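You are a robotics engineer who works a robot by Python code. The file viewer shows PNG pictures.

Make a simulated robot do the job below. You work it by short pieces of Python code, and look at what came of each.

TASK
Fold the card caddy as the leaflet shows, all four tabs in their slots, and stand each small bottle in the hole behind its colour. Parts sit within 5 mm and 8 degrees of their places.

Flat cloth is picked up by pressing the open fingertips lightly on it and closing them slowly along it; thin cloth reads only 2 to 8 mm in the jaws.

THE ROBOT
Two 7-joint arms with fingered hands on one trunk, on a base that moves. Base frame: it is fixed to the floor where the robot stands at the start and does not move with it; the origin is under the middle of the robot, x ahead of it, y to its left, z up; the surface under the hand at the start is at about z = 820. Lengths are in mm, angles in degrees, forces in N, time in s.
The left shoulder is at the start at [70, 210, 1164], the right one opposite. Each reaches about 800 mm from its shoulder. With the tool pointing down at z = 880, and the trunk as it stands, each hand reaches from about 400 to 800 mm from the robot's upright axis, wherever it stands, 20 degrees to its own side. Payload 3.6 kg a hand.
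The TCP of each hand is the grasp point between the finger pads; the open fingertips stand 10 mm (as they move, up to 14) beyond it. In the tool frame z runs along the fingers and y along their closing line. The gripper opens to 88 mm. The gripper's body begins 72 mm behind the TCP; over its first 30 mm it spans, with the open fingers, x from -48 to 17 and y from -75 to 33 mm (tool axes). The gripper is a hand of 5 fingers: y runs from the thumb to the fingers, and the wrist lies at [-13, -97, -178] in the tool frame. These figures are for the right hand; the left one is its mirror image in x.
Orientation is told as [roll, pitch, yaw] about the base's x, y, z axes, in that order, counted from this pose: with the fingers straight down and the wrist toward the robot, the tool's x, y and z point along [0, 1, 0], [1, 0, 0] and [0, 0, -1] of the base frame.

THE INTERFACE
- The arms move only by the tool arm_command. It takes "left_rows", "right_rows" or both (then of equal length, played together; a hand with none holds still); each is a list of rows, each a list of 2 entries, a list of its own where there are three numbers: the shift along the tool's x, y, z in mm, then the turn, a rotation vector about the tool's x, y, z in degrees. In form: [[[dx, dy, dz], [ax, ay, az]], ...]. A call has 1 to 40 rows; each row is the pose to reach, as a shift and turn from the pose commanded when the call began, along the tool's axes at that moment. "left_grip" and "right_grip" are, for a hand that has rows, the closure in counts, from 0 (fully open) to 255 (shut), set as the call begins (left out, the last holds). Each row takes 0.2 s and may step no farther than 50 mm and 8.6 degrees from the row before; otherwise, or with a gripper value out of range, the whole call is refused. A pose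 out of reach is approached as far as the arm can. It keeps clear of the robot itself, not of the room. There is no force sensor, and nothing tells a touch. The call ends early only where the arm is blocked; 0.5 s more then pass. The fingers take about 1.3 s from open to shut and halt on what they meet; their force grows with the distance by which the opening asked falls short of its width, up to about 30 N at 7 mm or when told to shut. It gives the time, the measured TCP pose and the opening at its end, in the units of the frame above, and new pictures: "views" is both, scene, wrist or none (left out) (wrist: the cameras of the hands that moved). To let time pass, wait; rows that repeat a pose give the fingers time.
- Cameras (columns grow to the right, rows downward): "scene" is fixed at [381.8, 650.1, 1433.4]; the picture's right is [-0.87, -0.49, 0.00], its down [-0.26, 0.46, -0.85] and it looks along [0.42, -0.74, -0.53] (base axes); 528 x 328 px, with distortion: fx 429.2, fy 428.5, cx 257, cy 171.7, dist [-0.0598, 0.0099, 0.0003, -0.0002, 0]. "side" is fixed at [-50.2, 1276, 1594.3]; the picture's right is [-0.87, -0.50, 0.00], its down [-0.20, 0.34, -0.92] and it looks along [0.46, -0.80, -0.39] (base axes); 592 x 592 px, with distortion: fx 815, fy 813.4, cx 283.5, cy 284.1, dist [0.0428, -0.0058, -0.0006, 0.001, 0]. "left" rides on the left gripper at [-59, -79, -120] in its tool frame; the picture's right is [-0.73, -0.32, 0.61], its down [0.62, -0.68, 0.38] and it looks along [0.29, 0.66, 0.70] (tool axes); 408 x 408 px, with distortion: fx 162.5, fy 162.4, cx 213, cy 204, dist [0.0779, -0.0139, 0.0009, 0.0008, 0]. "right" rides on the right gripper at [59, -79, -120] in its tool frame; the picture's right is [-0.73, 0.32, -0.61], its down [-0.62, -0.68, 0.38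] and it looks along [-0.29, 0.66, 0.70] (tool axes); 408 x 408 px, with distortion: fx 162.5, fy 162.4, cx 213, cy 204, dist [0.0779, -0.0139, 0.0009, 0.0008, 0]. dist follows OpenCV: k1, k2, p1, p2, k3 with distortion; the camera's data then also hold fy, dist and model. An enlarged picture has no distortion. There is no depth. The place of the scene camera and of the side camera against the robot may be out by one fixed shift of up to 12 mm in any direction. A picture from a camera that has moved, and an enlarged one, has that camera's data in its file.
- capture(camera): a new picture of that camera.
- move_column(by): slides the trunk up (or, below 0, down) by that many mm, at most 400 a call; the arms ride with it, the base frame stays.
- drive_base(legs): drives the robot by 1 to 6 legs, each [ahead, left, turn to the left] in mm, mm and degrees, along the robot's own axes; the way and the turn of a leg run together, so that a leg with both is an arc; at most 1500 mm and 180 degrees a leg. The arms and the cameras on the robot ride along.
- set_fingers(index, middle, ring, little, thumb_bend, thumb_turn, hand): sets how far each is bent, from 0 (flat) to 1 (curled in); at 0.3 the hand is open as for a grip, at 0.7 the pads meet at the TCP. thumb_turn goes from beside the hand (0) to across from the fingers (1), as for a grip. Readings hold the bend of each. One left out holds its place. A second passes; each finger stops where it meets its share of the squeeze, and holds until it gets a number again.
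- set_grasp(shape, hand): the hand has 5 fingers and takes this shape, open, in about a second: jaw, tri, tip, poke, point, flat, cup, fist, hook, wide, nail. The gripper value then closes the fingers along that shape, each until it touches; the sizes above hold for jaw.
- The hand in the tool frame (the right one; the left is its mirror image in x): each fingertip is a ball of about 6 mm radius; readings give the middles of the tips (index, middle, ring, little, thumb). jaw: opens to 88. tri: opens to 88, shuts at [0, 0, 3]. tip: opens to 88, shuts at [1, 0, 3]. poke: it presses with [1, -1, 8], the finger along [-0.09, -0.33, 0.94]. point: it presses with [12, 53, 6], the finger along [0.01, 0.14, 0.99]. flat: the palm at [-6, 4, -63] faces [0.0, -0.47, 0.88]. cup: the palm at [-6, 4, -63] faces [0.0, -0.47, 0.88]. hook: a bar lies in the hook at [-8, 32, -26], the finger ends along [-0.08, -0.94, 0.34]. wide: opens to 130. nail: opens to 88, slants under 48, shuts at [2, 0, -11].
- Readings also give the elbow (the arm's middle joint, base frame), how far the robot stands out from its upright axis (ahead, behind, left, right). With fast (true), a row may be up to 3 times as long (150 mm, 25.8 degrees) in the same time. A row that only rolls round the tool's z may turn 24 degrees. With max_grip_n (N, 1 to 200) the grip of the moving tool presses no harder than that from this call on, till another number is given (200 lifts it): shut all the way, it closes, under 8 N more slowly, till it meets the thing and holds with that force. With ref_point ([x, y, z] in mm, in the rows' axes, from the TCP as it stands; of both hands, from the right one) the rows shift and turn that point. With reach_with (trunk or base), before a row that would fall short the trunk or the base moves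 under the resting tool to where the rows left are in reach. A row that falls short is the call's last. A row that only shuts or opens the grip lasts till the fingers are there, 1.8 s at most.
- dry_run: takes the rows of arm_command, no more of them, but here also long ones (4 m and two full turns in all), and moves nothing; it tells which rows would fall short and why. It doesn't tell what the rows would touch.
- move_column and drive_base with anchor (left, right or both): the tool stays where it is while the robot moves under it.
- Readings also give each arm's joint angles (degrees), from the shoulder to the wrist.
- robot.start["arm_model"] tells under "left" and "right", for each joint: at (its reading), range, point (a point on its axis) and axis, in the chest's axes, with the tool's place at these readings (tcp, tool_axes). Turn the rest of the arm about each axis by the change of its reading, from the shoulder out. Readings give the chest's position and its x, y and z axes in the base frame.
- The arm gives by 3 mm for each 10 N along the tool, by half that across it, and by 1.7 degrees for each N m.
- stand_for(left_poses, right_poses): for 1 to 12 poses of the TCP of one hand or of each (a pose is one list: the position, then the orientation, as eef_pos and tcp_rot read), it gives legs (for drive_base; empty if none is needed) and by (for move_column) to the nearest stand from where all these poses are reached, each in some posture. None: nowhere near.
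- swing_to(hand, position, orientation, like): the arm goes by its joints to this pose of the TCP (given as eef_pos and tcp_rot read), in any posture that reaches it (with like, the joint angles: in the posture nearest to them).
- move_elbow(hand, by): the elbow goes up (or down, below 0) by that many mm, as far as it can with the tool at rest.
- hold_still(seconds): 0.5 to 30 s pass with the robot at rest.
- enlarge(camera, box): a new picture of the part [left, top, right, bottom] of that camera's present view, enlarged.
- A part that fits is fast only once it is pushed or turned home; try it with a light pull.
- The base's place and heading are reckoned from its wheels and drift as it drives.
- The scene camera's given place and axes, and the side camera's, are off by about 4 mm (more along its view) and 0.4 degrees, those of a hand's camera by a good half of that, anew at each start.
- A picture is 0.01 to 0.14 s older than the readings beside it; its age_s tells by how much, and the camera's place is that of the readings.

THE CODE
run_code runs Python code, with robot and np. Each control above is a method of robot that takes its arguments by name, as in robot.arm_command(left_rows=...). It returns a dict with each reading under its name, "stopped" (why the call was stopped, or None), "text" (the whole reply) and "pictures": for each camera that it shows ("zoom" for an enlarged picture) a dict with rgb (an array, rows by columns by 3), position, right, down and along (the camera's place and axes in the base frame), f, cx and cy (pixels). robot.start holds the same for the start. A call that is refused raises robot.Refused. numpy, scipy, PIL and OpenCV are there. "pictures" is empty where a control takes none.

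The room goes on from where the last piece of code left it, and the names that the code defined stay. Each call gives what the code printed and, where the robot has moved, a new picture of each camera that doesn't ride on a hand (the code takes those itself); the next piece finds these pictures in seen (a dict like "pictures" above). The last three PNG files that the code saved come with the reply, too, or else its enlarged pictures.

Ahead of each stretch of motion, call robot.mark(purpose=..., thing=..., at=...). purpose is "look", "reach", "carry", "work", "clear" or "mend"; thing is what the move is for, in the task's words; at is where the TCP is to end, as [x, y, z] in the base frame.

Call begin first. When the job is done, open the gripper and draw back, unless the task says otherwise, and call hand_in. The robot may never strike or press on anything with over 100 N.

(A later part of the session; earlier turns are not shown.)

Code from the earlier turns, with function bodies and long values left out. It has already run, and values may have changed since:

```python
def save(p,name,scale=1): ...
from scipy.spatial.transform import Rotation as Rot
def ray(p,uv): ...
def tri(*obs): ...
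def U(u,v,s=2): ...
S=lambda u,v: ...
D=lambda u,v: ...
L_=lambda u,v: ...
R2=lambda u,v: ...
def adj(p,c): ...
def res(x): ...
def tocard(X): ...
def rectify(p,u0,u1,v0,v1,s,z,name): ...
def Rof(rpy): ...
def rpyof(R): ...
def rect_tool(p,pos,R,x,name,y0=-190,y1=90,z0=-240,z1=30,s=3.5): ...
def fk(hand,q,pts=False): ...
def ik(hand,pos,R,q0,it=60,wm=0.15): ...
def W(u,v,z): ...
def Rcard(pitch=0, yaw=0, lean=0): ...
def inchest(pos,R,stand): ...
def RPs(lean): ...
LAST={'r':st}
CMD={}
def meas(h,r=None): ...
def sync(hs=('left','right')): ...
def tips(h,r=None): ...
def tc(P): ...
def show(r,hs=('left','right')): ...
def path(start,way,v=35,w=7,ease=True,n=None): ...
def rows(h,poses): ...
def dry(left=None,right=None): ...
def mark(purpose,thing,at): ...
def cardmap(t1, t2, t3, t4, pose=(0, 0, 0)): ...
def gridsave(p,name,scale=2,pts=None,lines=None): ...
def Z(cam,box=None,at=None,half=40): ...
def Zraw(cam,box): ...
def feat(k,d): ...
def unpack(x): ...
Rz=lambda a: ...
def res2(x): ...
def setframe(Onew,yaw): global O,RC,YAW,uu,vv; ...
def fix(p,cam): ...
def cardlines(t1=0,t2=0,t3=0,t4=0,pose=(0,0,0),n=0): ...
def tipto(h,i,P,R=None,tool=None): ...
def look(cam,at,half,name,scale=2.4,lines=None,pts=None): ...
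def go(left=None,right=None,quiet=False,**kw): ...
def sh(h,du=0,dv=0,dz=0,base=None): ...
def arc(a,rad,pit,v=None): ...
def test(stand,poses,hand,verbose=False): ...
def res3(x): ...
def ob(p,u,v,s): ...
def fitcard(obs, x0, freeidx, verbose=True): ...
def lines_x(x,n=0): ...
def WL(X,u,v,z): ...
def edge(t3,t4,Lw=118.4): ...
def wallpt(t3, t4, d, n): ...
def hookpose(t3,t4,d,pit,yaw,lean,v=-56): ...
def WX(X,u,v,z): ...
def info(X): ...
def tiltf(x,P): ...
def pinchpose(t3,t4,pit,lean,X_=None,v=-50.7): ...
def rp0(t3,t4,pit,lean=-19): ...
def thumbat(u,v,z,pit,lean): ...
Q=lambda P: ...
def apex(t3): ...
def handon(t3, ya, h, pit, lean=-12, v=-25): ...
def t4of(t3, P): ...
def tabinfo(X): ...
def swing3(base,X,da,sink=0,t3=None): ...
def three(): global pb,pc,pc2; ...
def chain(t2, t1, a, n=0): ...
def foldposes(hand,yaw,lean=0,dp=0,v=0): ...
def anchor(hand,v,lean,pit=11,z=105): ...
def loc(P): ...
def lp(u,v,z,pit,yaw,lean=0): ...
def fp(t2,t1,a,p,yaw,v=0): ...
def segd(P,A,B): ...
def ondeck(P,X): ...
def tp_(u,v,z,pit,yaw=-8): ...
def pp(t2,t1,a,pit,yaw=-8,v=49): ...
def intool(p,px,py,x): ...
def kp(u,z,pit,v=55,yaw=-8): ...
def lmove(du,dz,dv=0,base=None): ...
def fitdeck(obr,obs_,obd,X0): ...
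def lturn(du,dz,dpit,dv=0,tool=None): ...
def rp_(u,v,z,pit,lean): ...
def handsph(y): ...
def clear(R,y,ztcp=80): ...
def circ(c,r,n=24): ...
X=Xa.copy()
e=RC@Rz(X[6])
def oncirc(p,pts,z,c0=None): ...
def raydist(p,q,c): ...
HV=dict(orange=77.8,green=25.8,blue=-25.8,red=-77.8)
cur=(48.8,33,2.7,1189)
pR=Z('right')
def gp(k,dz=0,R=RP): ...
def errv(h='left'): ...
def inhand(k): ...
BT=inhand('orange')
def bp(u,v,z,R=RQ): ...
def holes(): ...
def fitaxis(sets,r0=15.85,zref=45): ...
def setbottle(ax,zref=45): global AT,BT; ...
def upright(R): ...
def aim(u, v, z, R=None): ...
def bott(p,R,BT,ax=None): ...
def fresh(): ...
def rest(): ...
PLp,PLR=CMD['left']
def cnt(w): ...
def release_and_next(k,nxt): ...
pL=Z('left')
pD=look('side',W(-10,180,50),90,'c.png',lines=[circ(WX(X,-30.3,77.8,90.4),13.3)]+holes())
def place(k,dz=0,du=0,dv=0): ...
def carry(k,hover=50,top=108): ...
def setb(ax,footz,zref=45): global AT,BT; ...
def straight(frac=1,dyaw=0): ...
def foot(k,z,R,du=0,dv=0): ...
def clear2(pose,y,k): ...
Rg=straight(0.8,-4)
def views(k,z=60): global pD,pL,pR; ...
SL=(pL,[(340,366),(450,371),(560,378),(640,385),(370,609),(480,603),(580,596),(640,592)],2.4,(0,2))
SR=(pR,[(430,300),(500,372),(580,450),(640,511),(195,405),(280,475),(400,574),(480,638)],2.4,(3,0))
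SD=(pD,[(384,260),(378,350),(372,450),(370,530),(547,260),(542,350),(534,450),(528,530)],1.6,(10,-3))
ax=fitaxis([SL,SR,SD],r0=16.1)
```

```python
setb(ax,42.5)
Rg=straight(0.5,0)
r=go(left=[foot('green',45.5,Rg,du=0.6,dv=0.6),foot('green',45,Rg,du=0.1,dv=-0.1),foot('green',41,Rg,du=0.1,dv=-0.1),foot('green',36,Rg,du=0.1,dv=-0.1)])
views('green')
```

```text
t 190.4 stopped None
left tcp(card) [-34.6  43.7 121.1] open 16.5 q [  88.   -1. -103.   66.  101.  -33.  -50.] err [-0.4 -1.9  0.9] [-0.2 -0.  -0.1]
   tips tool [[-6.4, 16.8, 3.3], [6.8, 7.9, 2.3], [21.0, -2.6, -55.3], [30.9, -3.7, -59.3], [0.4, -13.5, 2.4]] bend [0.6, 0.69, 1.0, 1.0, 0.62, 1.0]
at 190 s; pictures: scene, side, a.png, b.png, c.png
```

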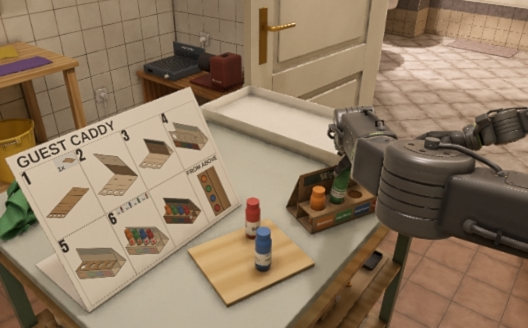

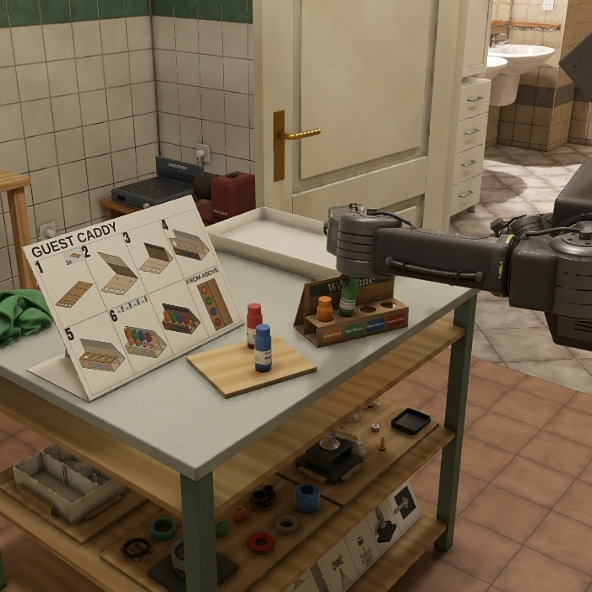

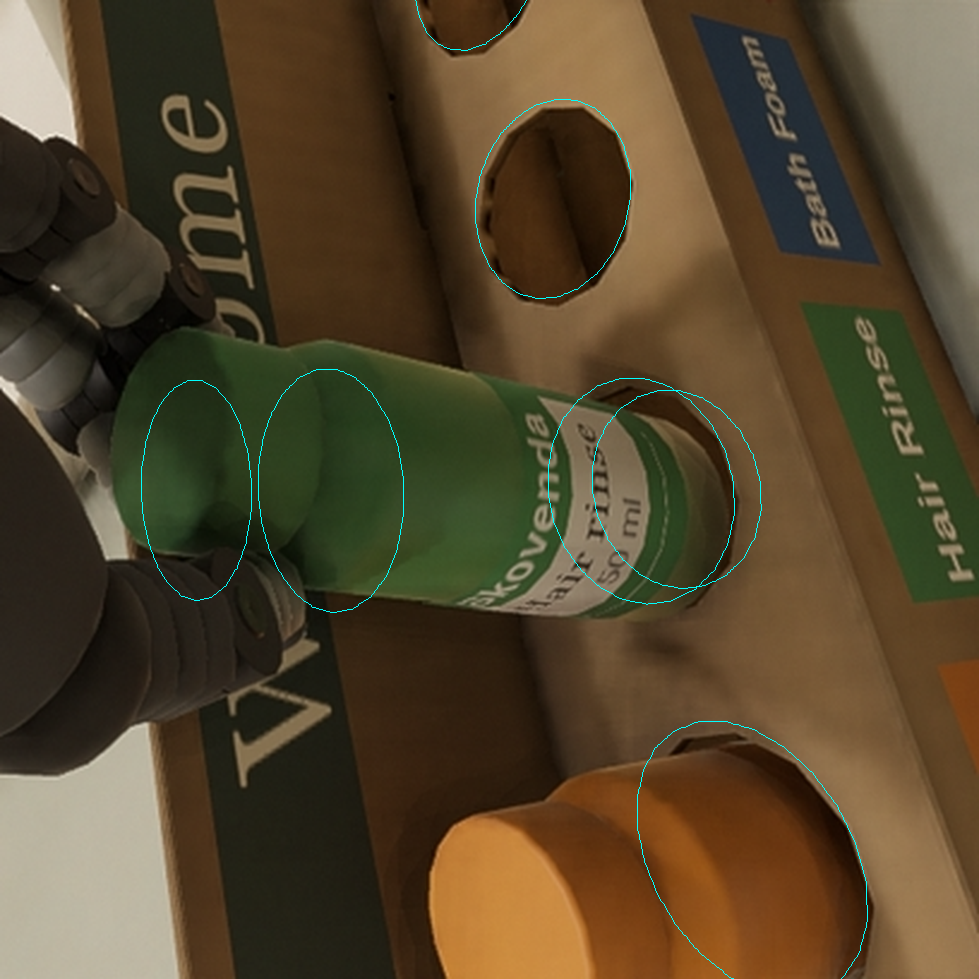

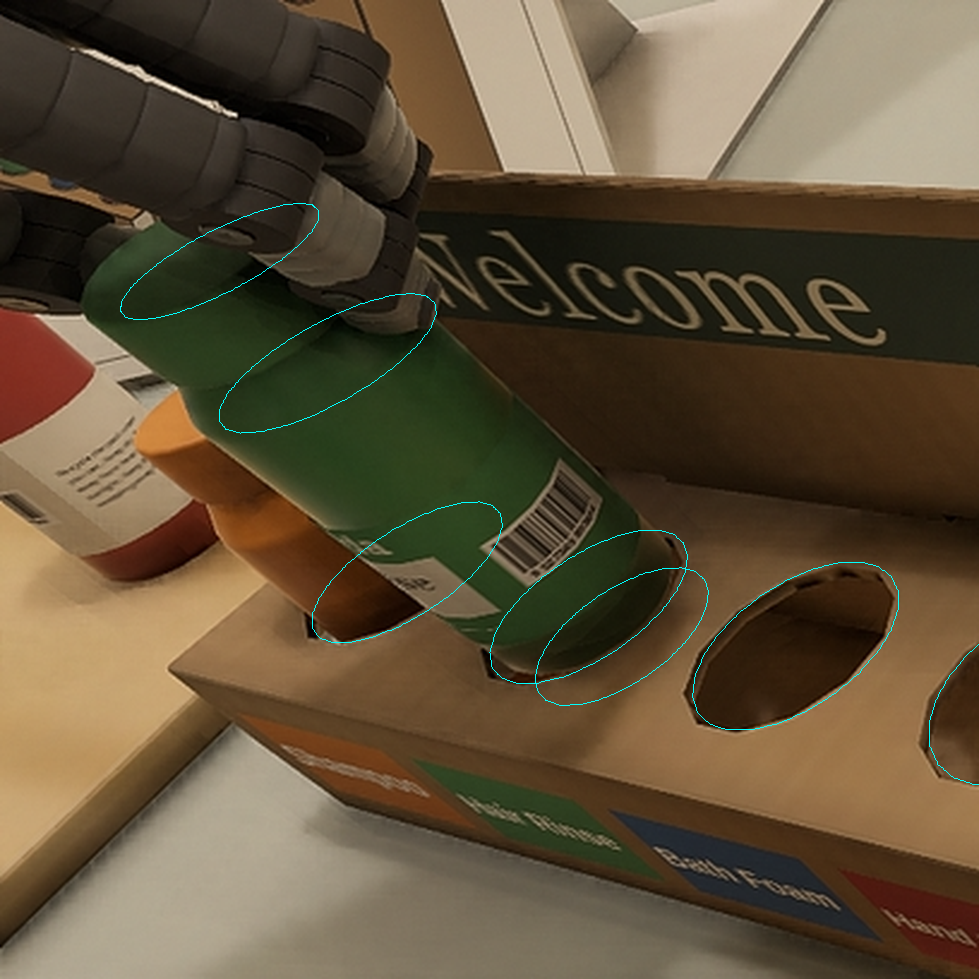

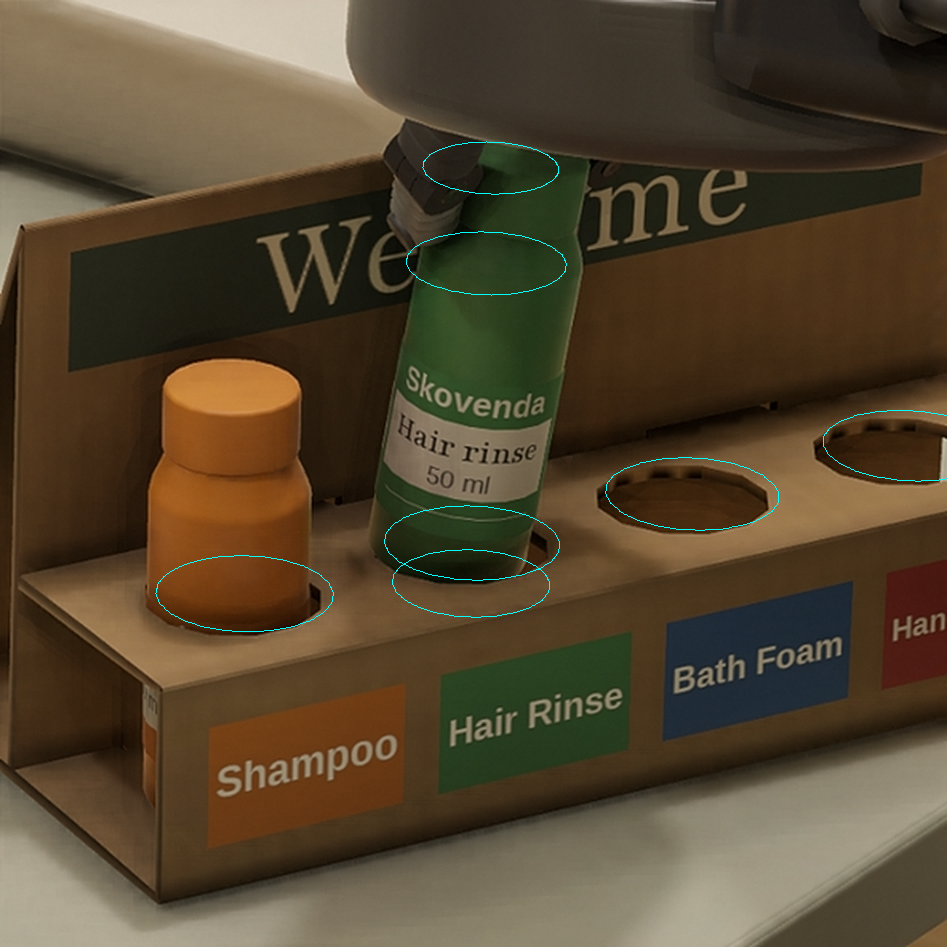

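```python
SL=(pL,[(345,341),(450,367),(560,394),(640,414),(340,592),(440,604),(540,613),(610,618)],2.4,(-4,-7))
SR=(pR,[(450,329),(510,388),(580,457),(640,516),(215,444),(300,512),(400,584),(480,642)],2.4,(8,1))
SD=(pD,[(415,270),(398,350),(381,450),(370,530),(580,275),(565,360),(546,460),(530,535)],1.6,(10,-3))
ax=fitaxis([SL,SR,SD],r0=16.); fitaxis([SL,SR],r0=16.); fitaxis([SL,SD],r0=16.); fitaxis([SR,SD],r0=16.)
setb(ax,44.5); p,R=CMD['left']
print('cap mid in tool',(BT+83.4*AT).round(1),'axis',AT.round(2))
for t in np.array(LAST['r']['left_fingertips'])[[0,1,4]]:
    d=t-BT; h=d@AT; print('tip height on bottle',h.round(1),'radial',(d-h*AT).round(1),np.linalg.norm(d-h*AT).round(1))
pL2=Z('left',box=[195,195,265,265]); save(pL2,'a.png',2.4)
pR2=look('right',WX(X,-35,22,120),28,'b.png')
pD2=look('side',WX(X,-30,25,48),16,'c.png')
```

```text
at z 45 [-28.6  28.4] tilt deg u,v [-5.  -6.3] res [ 0.1 -0.  -0.1 -0.2  0.   0.3  0.2 -0.   0.3  0.1 -0.1 -0.3 -0.   0.3 -0.1 -0.5 -0.1  0.4  0.1 -0.5  0.1  0.3  0.3 -0. ]
at z 45 [-28.4  28.6] tilt deg u,v [-5.  -6.4] res [ 0.1  0.1  0.  -0.  -0.   0.2  0.1 -0.2  0.3  0.1 -0.1 -0.3 -0.   0.4 -0.1 -0.4]
at z 45 [-29.2  28.8] tilt deg u,v [-4.9 -6.3] res [ 0.1 -0.  -0.1 -0.2 -0.1  0.2  0.1 -0.2 -0.1  0.4  0.2 -0.4  0.   0.2  0.2 -0.1]
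at z 45 [-28.6  28.2] tilt deg u,v [-4.9 -6.2] res [ 0.2  0.1 -0.1 -0.3  0.   0.4 -0.1 -0.4 -0.1  0.5  0.3 -0.4  0.   0.2  0.2 -0.2]
cap mid in tool [ -6.    3.1 -10.6] axis [ 0.3  0.1 -0.9]
tip height on bottle 71.2 radial [ 3.5 14.6  2.4] 15.2
tip height on bottle 75.7 radial [15.2  5.4  5.7] 17.1
tip height on bottle 71.9 radial [ 10.1 -15.7   2.2] 18.8
at 190 s; pictures: a.png, b.png, c.png
```

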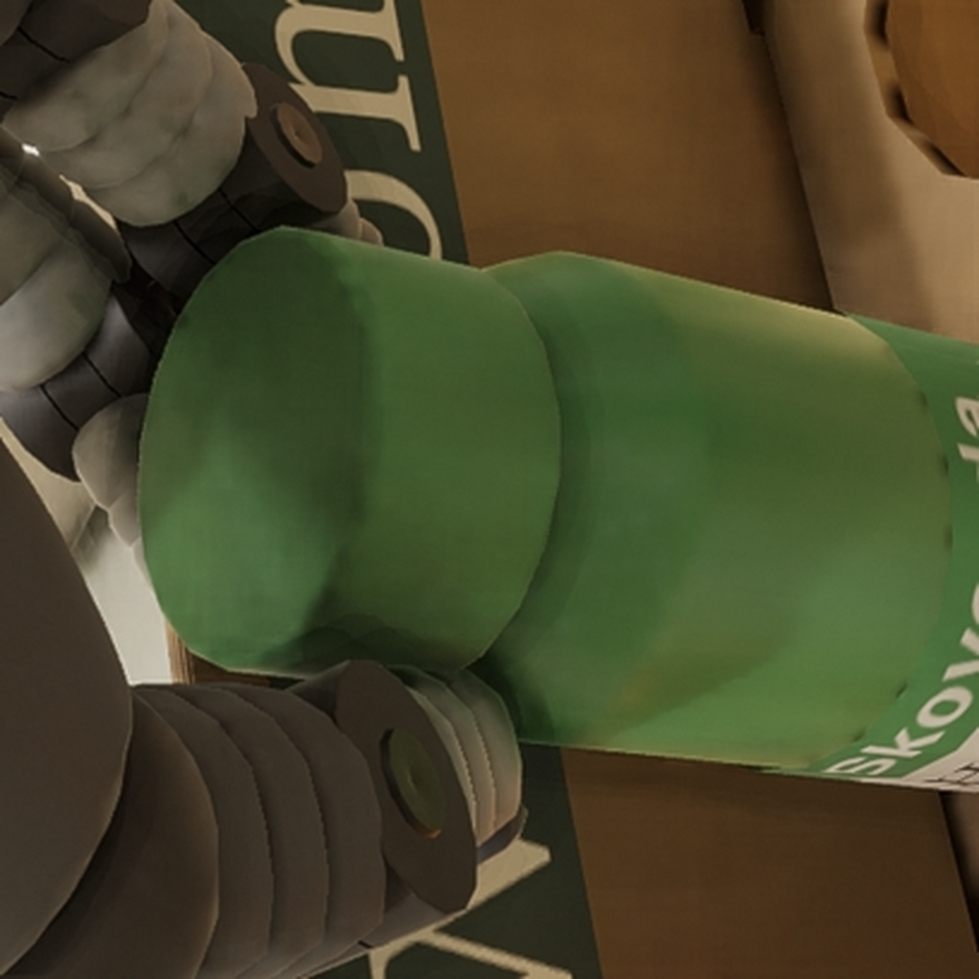

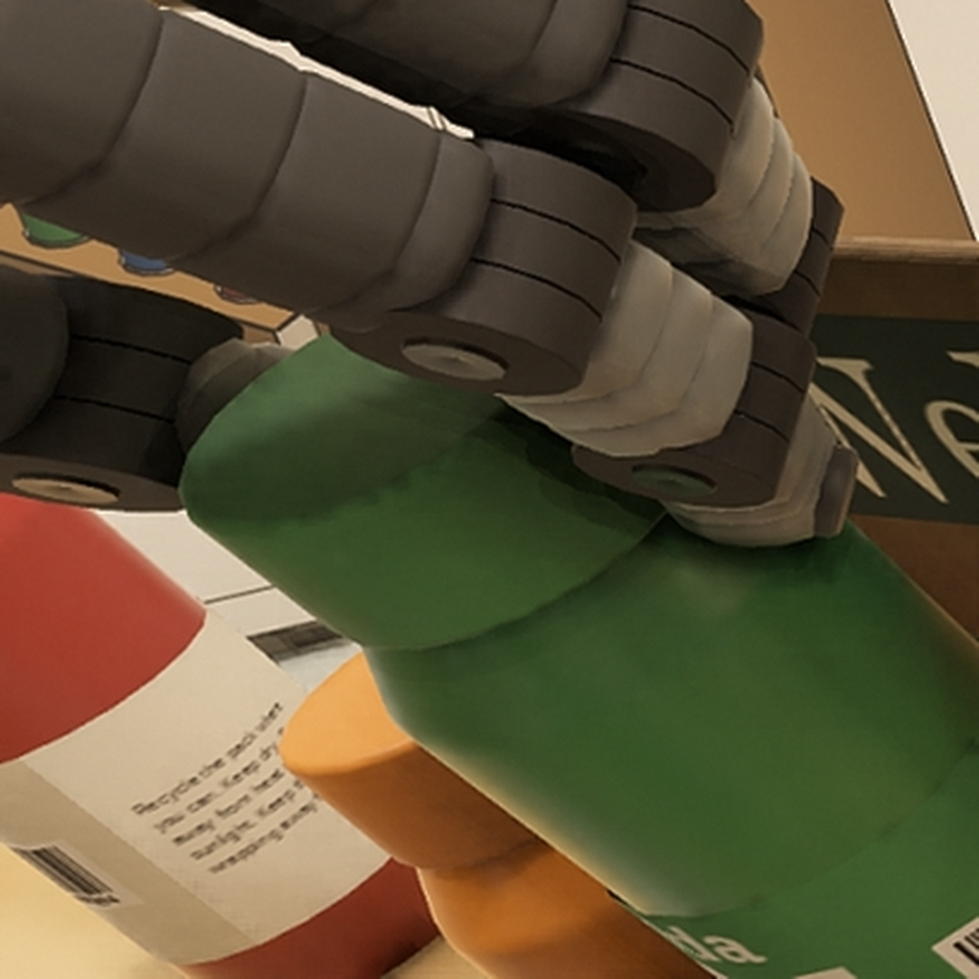

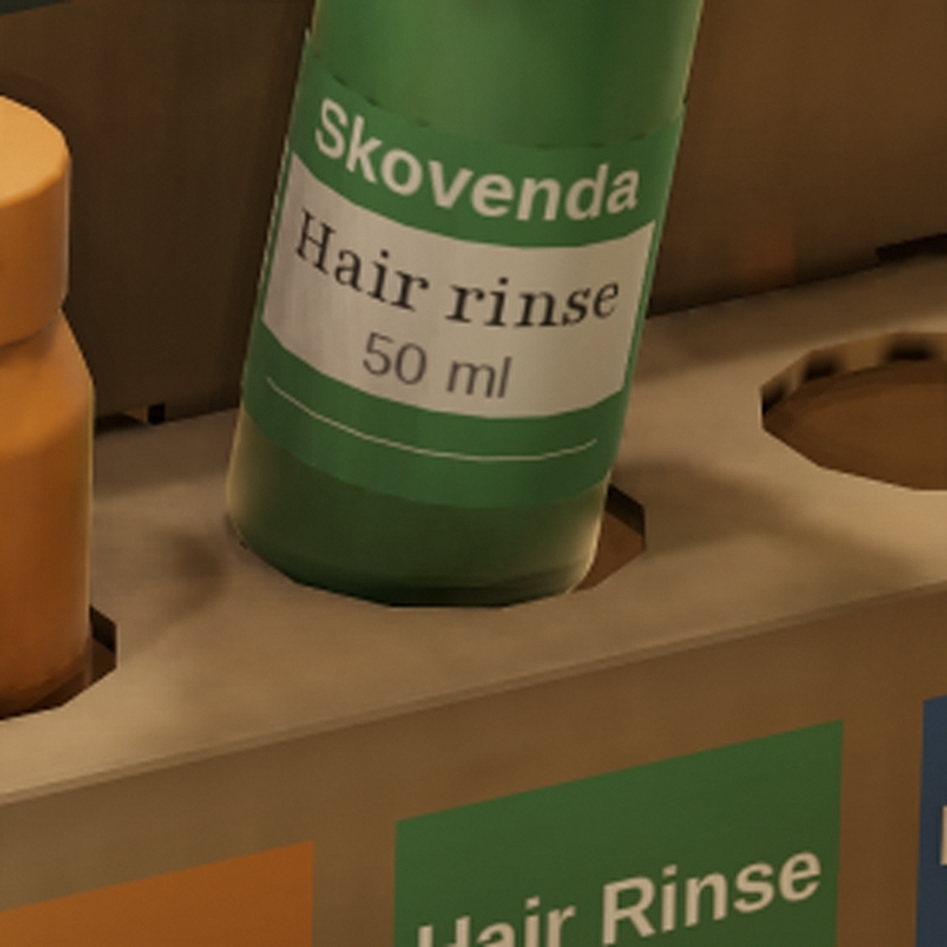

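```python
Rs=[straight(f) for f in(0.2,0.45,0.7,0.9,0.9)]
u0,v0=ax[0]+30.3,ax[1]-25.8
a=[foot('green',44.5+dz,R,du=u0*k,dv=v0*k) for dz,R,k in zip((2,5,7,8,8),Rs,(1,0.9,0.5,0.0,-0.1))]
print([loc(q[0])[0].round(1) for q in a],clear2(a[-1],12,'green'),test(cur,a,'left'))
mark('mend','green bottle',a[-1][0])
r=go(left=a)
views('green',70)
```

```text
[array([-26.4,  27.7, 122.1]), array([-24.9,  29.5, 125.1]), array([-24. ,  30.5, 126.9]), array([-23.6,  30.8, 127.7]), array([-23.8,  30.6, 127.7])] (np.float64(5.4), array([ 9., 12.,  3.]), np.float64(34.4)) [22. 21. 20. 19. 20.]
t 191.8 stopped None
left tcp(card) [-28.6  48.4 127.6] open 15.0 q [ 84.  -2. -96.  58. 110. -41. -60.] err [ 0.4  0.2 -0.2] [ 0.   0.1 -0.3]
   tips tool [[-8.6, 16.2, 2.8], [8.2, 4.3, 0.3], [21.0, -2.6, -55.3], [30.9, -3.7, -59.3], [-0.1, -14.8, 2.5]] bend [0.61, 0.71, 1.0, 1.0, 0.63, 1.0]
at 192 s; pictures: scene, side, a.png, b.png, c.png
```

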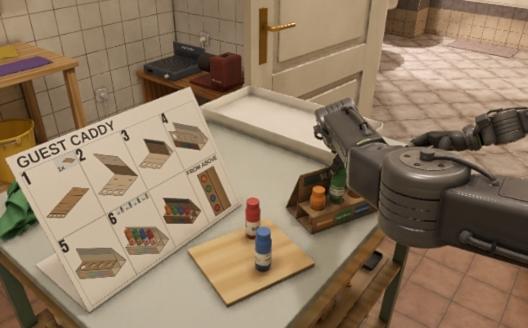

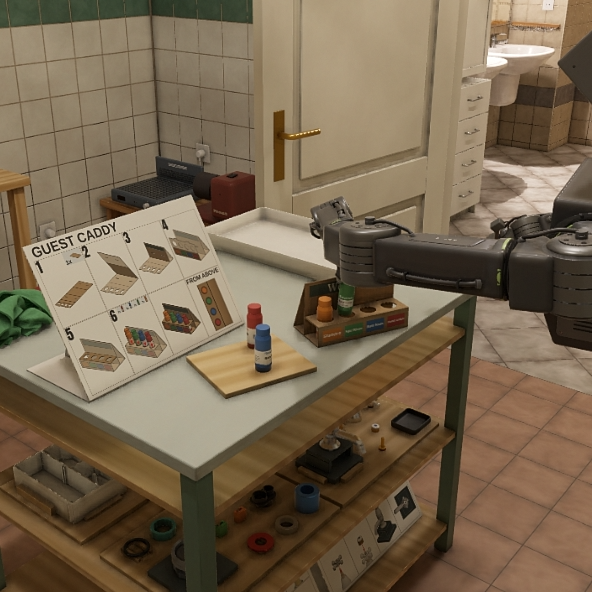

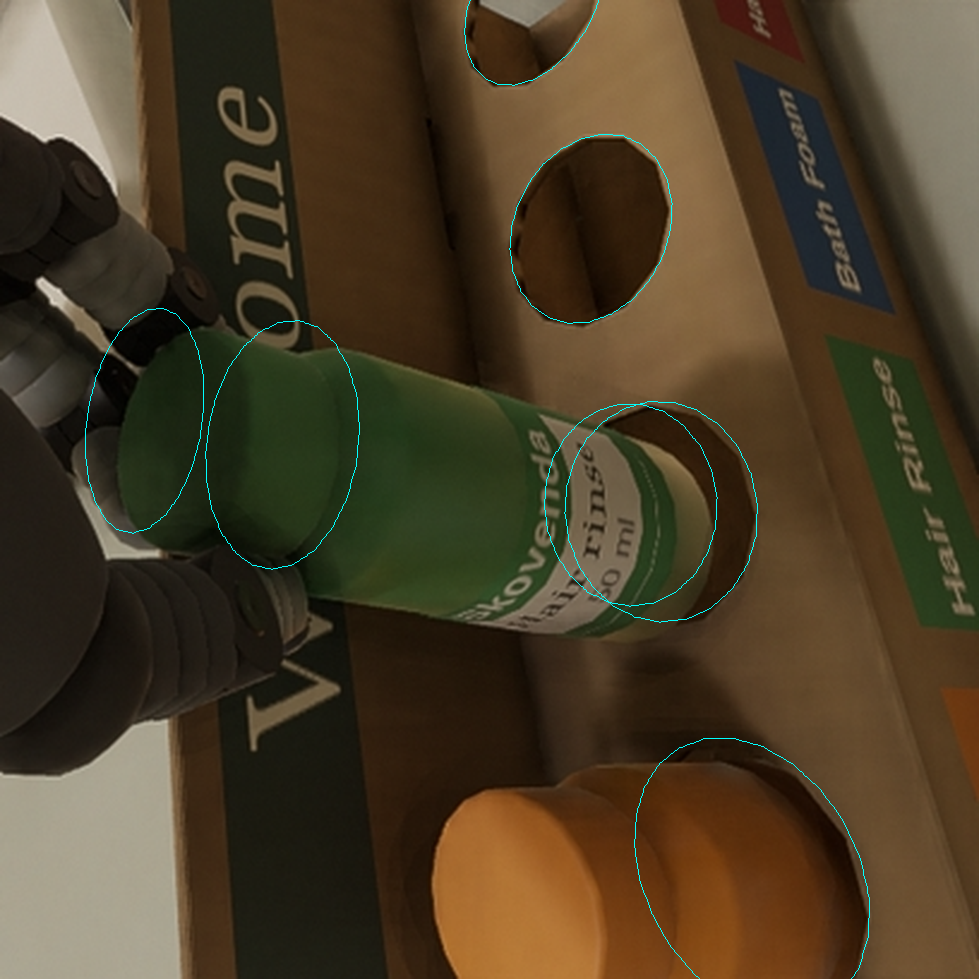

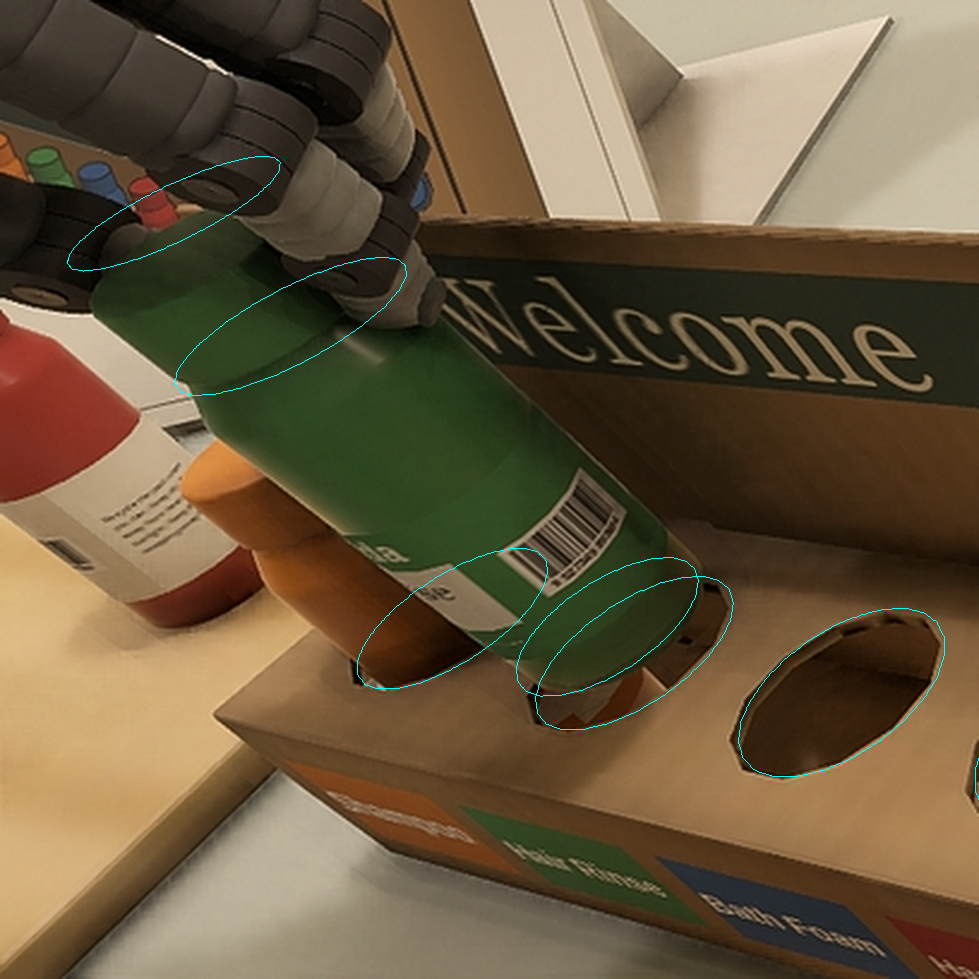

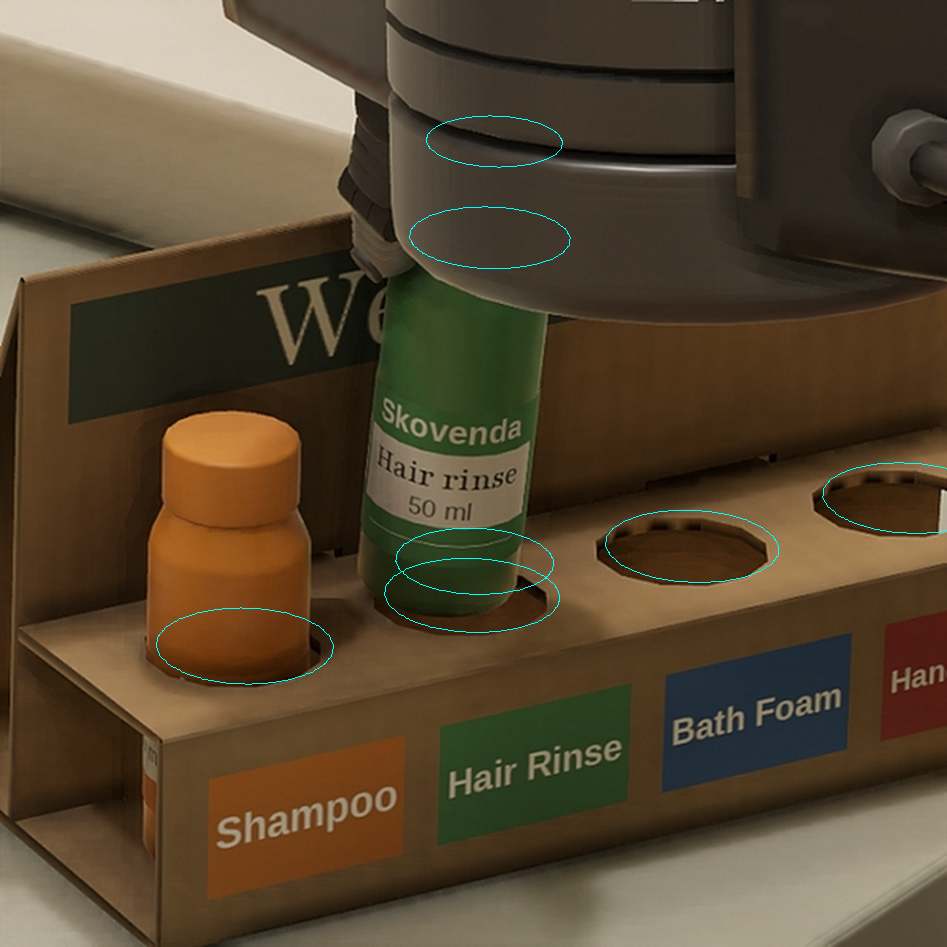

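```python
SL=(pL,[(360,351),(450,378),(560,412),(640,440),(330,598),(440,617),(540,633),(600,640)],2.4,(0,0))
SR=(pR,[(455,329),(520,388),(600,470),(665,537),(225,445),(310,515),(410,590),(490,650)],2.4,(7,0))
SD=(pD,[(384,300),(376,380),(366,480),(360,560),(546,330),(539,400),(528,490),(519,570)],1.6,(10,-3))
ax=fitaxis([SL,SR,SD],r0=16.); fitaxis([SL,SR],r0=16.); fitaxis([SL,SD],r0=16.); fitaxis([SR,SD],r0=16.)
# foot height from the near bottom edge and the cap top
def height(p,q,sc,off,rad):
    o,v=ray(p,U(q[0]+off[0],q[1]+off[1],sc)); o=loc(o)[0]; v=v@e; a=np.array([ax[2],ax[3],1]);a/=np.linalg.norm(a); c=np.array([ax[0],ax[1],45])
    op=(o-c)-((o-c)@a)*a; vp=v-(v@a)*a; A=vp@vp;B=2*op@vp;C=op@op-rad**2; t=(-B-np.sqrt(B*B-4*A*C))/(2*A); return round(float((o+t*v-c)@a+45),1)
print(height(pL,(712,535),2.4,(0,0),14.5),height(pR,(630,670),2.4,(7,0),14.5),height(pD,(440,616),1.6,(10,-3),14.5),'cap',height(pL,(232,450),2.4,(0,0),13.3)-90.4)
print(loc(rest()[0]),loc(CMD['left'][0]))
```

```text
at z 45 [-27.   30.3] tilt deg u,v [-3.3 -2.6] res [-0.2 -0.   0.  -0.4  0.1  0.4  0.5  0.3 -0.   0.4 -0.  -0.4 -0.   0.3 -0.2 -0.6 -0.1 -0.1 -0.1 -0.6  0.3  0.4  0.2  0.2]
at z 45 [-26.8  30.7] tilt deg u,v [-3.4 -2.8] res [-0.1  0.2  0.3 -0.1 -0.   0.2  0.2 -0.1 -0.   0.4 -0.  -0.5  0.   0.3 -0.1 -0.5]
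at z 45 [-29.1  31.4] tilt deg u,v [-2.4 -3. ] res [-0.2 -0.1 -0.1 -0.6 -0.1  0.1  0.2 -0.2  0.   0.   0.  -0.4  0.2  0.3  0.1 -0. ]
at z 45 [-27.   29.9] tilt deg u,v [-3.3 -2.4] res [-0.1  0.4 -0.1 -0.5  0.   0.3 -0.1 -0.5  0.1  0.1  0.1 -0.2  0.1  0.2 -0.  -0.1]
49.8 48.0 47.9 cap 49.900000000000006
[[-24.4  32.6 129. ]] [[-23.8  30.6 127.7]]
at 192 s; pictures: none, as the robot has not moved
```

```python
setb(ax,48.7); R=CMD['left'][1]
q=foot('green',47.3,R,du=-0.6,dv=-0.9)
r=go(left=[q])
views('green',60)
```

```text
t 192.5 stopped None
left tcp(card) [-34.5  45.7 125.4] open 14.2 q [ 84.  -2. -96.  60. 108. -40. -58.] err [-0.1  1.  -1. ] [ 0.1  0.  -0.3]
   tips tool [[-8.6, 16.2, 2.8], [8.0, 5.3, 0.3], [21.0, -2.6, -55.3], [30.9, -3.7, -59.3], [-0.1, -14.8, 2.5]] bend [0.61, 0.71, 1.0, 1.0, 0.63, 1.0]
at 192 s; pictures: scene, side, a.png, b.png, c.png
```

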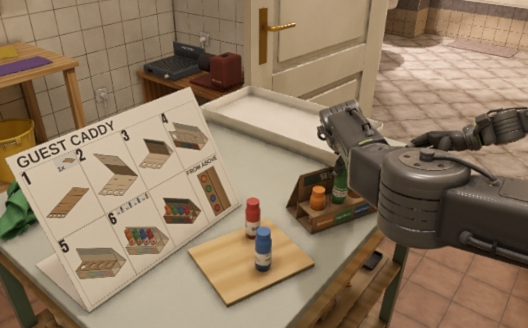

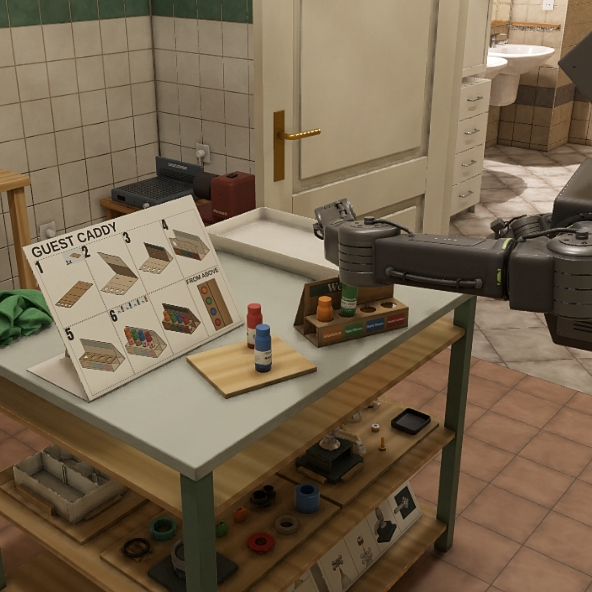

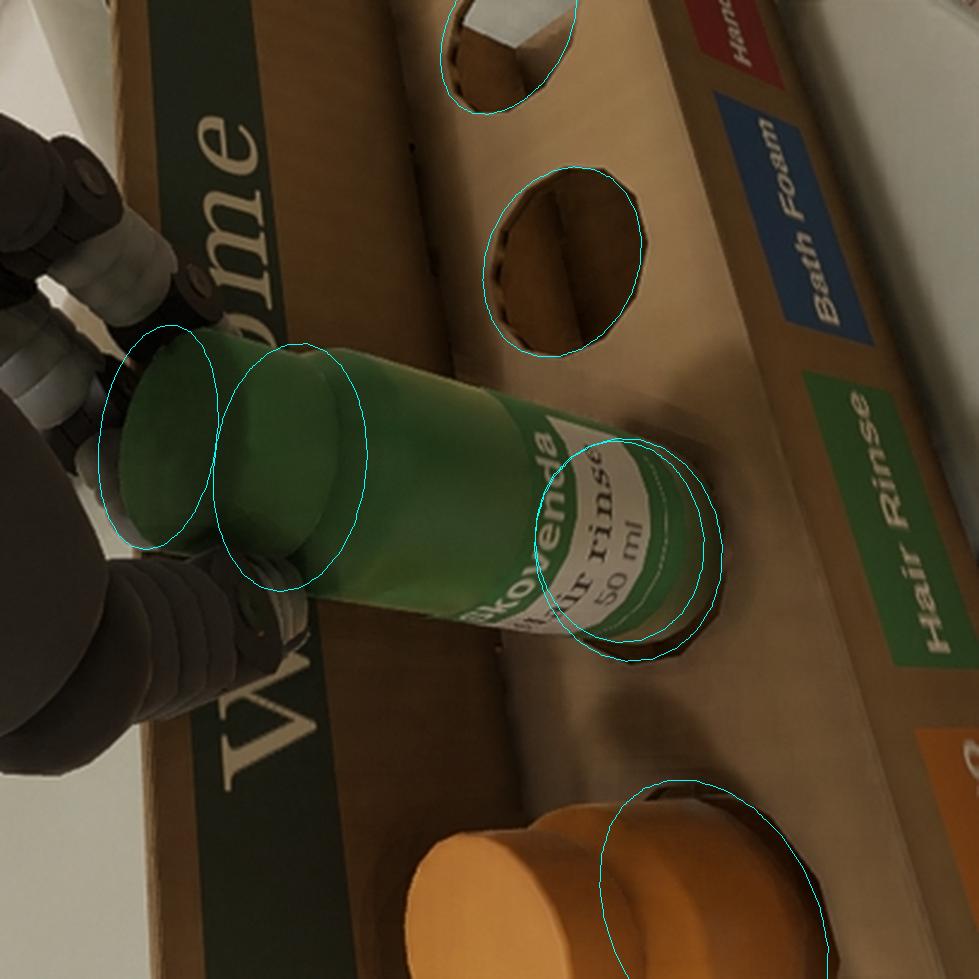

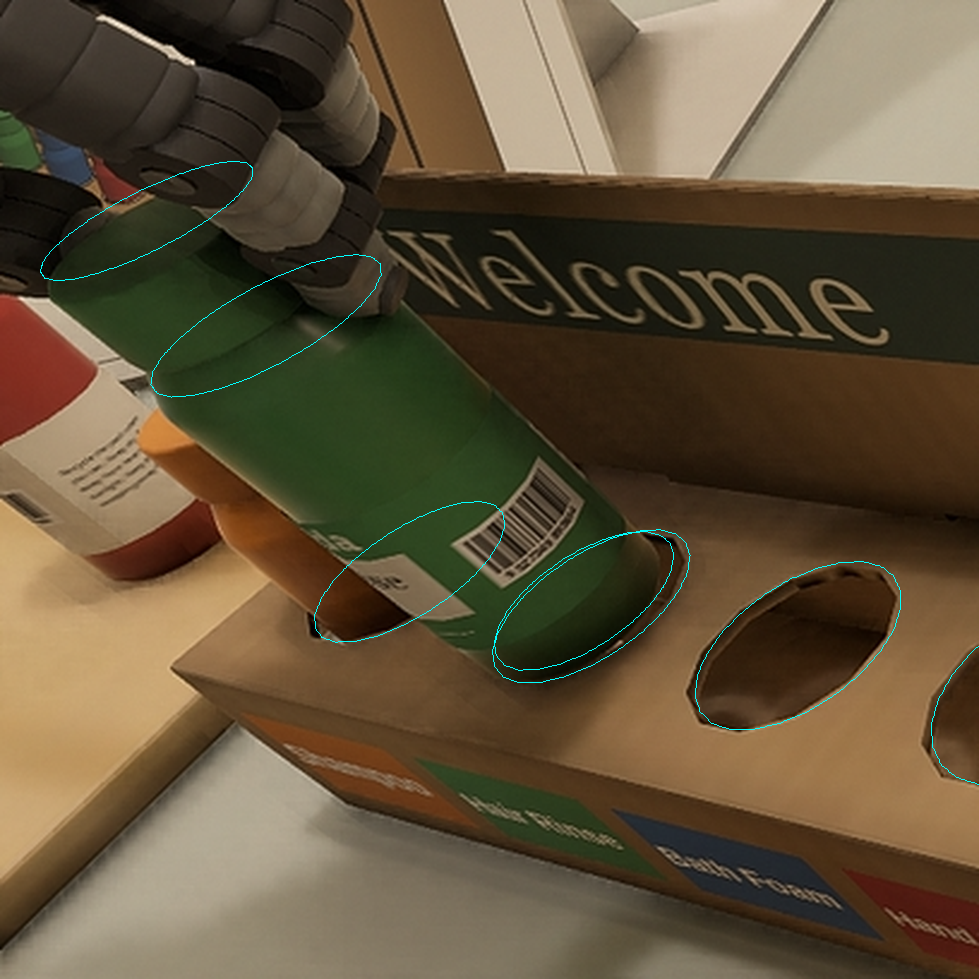

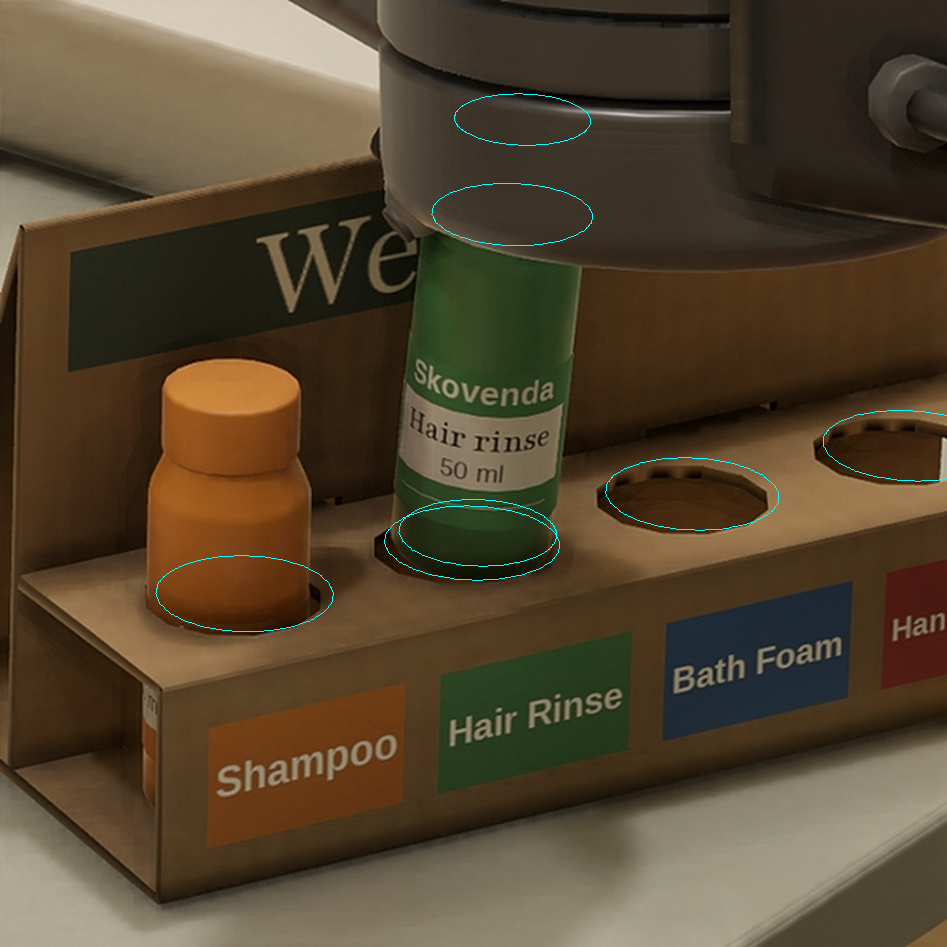

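```python
SL=(pL,[(360,351),(450,378),(560,412),(620,433),(330,598),(440,617),(540,633),(590,639)],2.4,(-3,0))
SR=(pR,[(425,322),(500,394),(570,463),(625,522),(185,432),(270,500),(370,574),(460,643)],2.4,(9,0))
SD=(pD,[(417,270),(408,350),(399,450),(392,520),(579,280),(572,360),(562,450),(553,520)],1.6,(10,-3))
ax=fitaxis([SL,SR,SD],r0=16.); fitaxis([SL,SR],r0=16.); fitaxis([SL,SD],r0=16.); fitaxis([SR,SD],r0=16.)
print(height(pL,(711,540),2.4,(-3,0),14.5),height(pD,(470,573),1.6,(10,-3),14.5),'cap',height(pL,(232,450),2.4,(-3,0),13.3)-90.4)
pL2=look('left',WX(X,-30.3,25.8,45),26,'a.png'); pR2=look('right',WX(X,-30.3,25.8,45),20,'b.png'); pD2=look('side',WX(X,-30,25,48),16,'c.png')
```

```text
at z 45 [-32.   25.2] tilt deg u,v [-3.  -2.8] res [ 0.1  0.3  0.3 -0.  -0.1  0.2  0.3  0.1 -0.2 -0.1 -0.2 -0.8 -0.1 -0.  -0.5 -0.8  0.1  0.2 -0.1 -0.2 -0.3  0.1  0.1 -0.1]
at z 45 [-31.9  25.3] tilt deg u,v [-3.1 -3. ] res [ 0.   0.2  0.3  0.1  0.   0.2  0.2 -0.  -0.2 -0.1 -0.2 -0.8 -0.1 -0.  -0.5 -0.8]
at z 45 [-33.   25.7] tilt deg u,v [-1.9 -3.4] res [ 0.2  0.3  0.3 -0.1 -0.1  0.1  0.1 -0.1  0.1  0.2 -0.  -0.1 -0.3  0.1  0.1 -0.2]
at z 45 [-32.  25.] tilt deg u,v [-3.  -2.5] res [-0.2 -0.1 -0.2 -0.8 -0.1  0.  -0.5 -0.7 -0.1  0.1 -0.1 -0.1 -0.1  0.2  0.1 -0.2]
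46.8 46.7 cap 46.19999999999999
at 192 s; pictures: a.png, b.png, c.png
```

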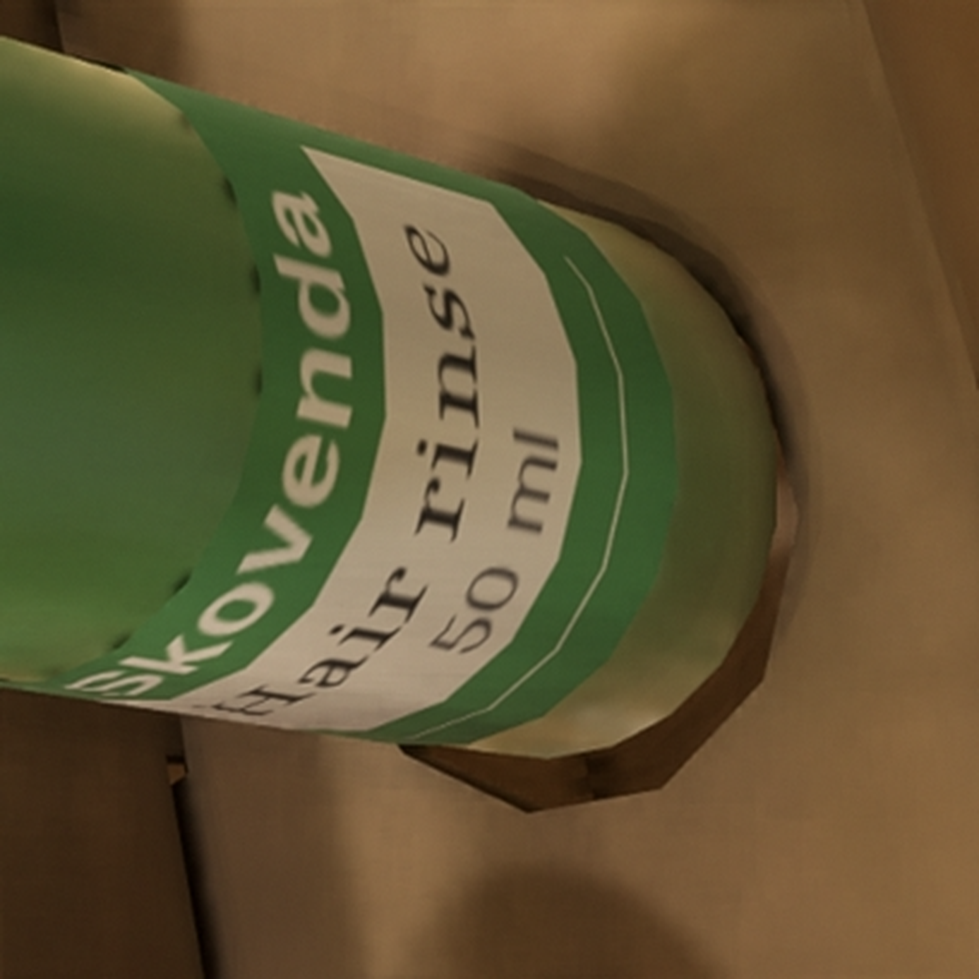

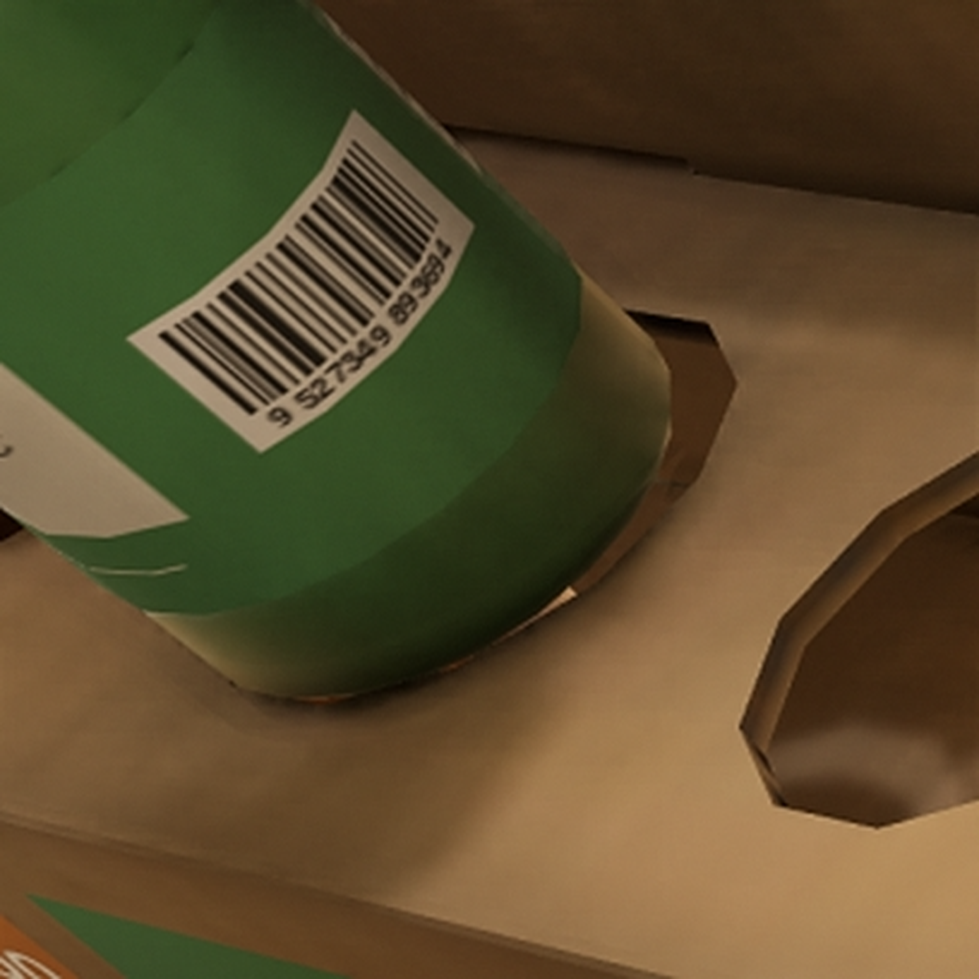

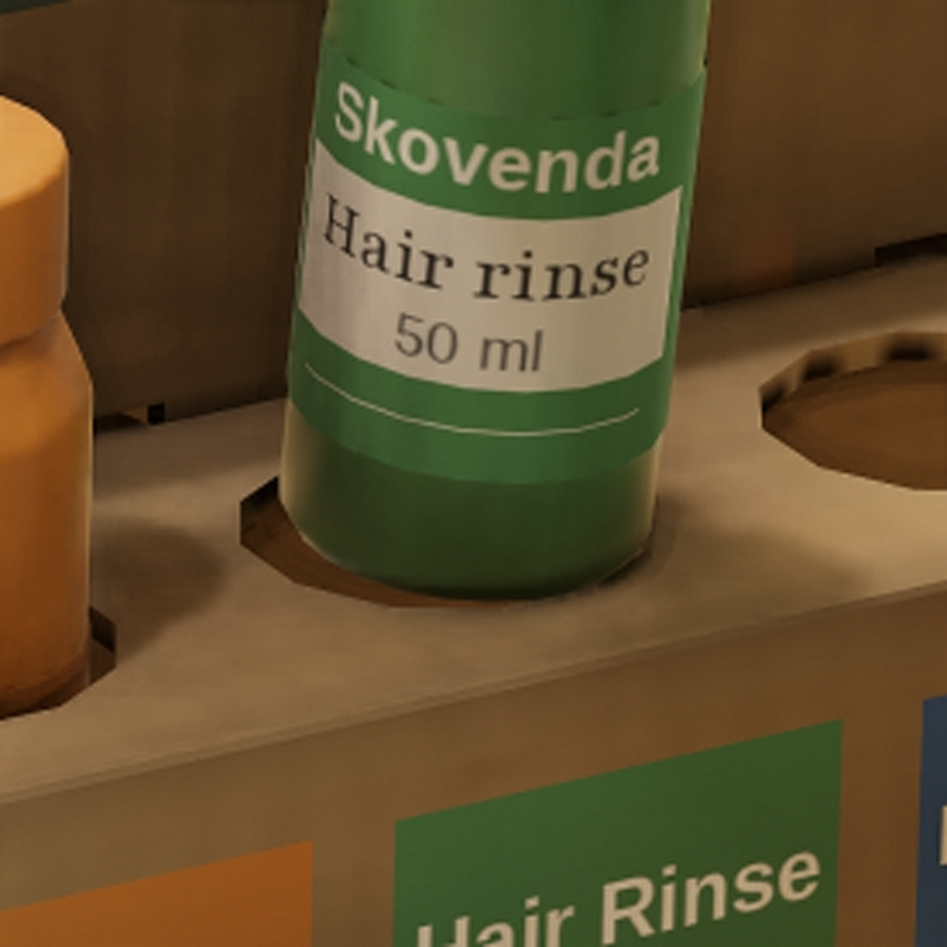

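```python
setb(ax,46.6); R=CMD['left'][1]
def along(k,z,R,du=0,dv=0):
    a=(R@AT)@e; return foot(k,z,R,du=du+(z-44.5)*a[0]/a[2],dv=dv+(z-44.5)*a[1]/a[2])
r=go(left=[along('green',z,R,du=-0.1) for z in(47.3,47.0,44,39.5)])
pL2=look('left',WX(X,-30.3,25.8,45),26,'a.png'); pR2=look('right',WX(X,-30.3,25.8,45),20,'b.png'); pD2=look('side',WX(X,-30,25,48),16,'c.png')
```

```text
t 193.7 stopped None
left tcp(card) [-31.6  43.6 123.3] open 15.4 q [ 84.  -2. -96.  58. 109. -40. -59.] err [ 0.6 -1.2  4. ] [-0.2 -0.1 -0.1]
   tips tool [[-7.1, 16.2, 2.9], [7.6, 5.5, -0.7], [21.0, -2.6, -55.3], [30.9, -3.7, -59.3], [0.0, -12.6, 2.1]] bend [0.61, 0.71, 1.0, 1.0, 0.63, 1.0]
at 194 s; pictures: scene, side, a.png, b.png, c.png
```

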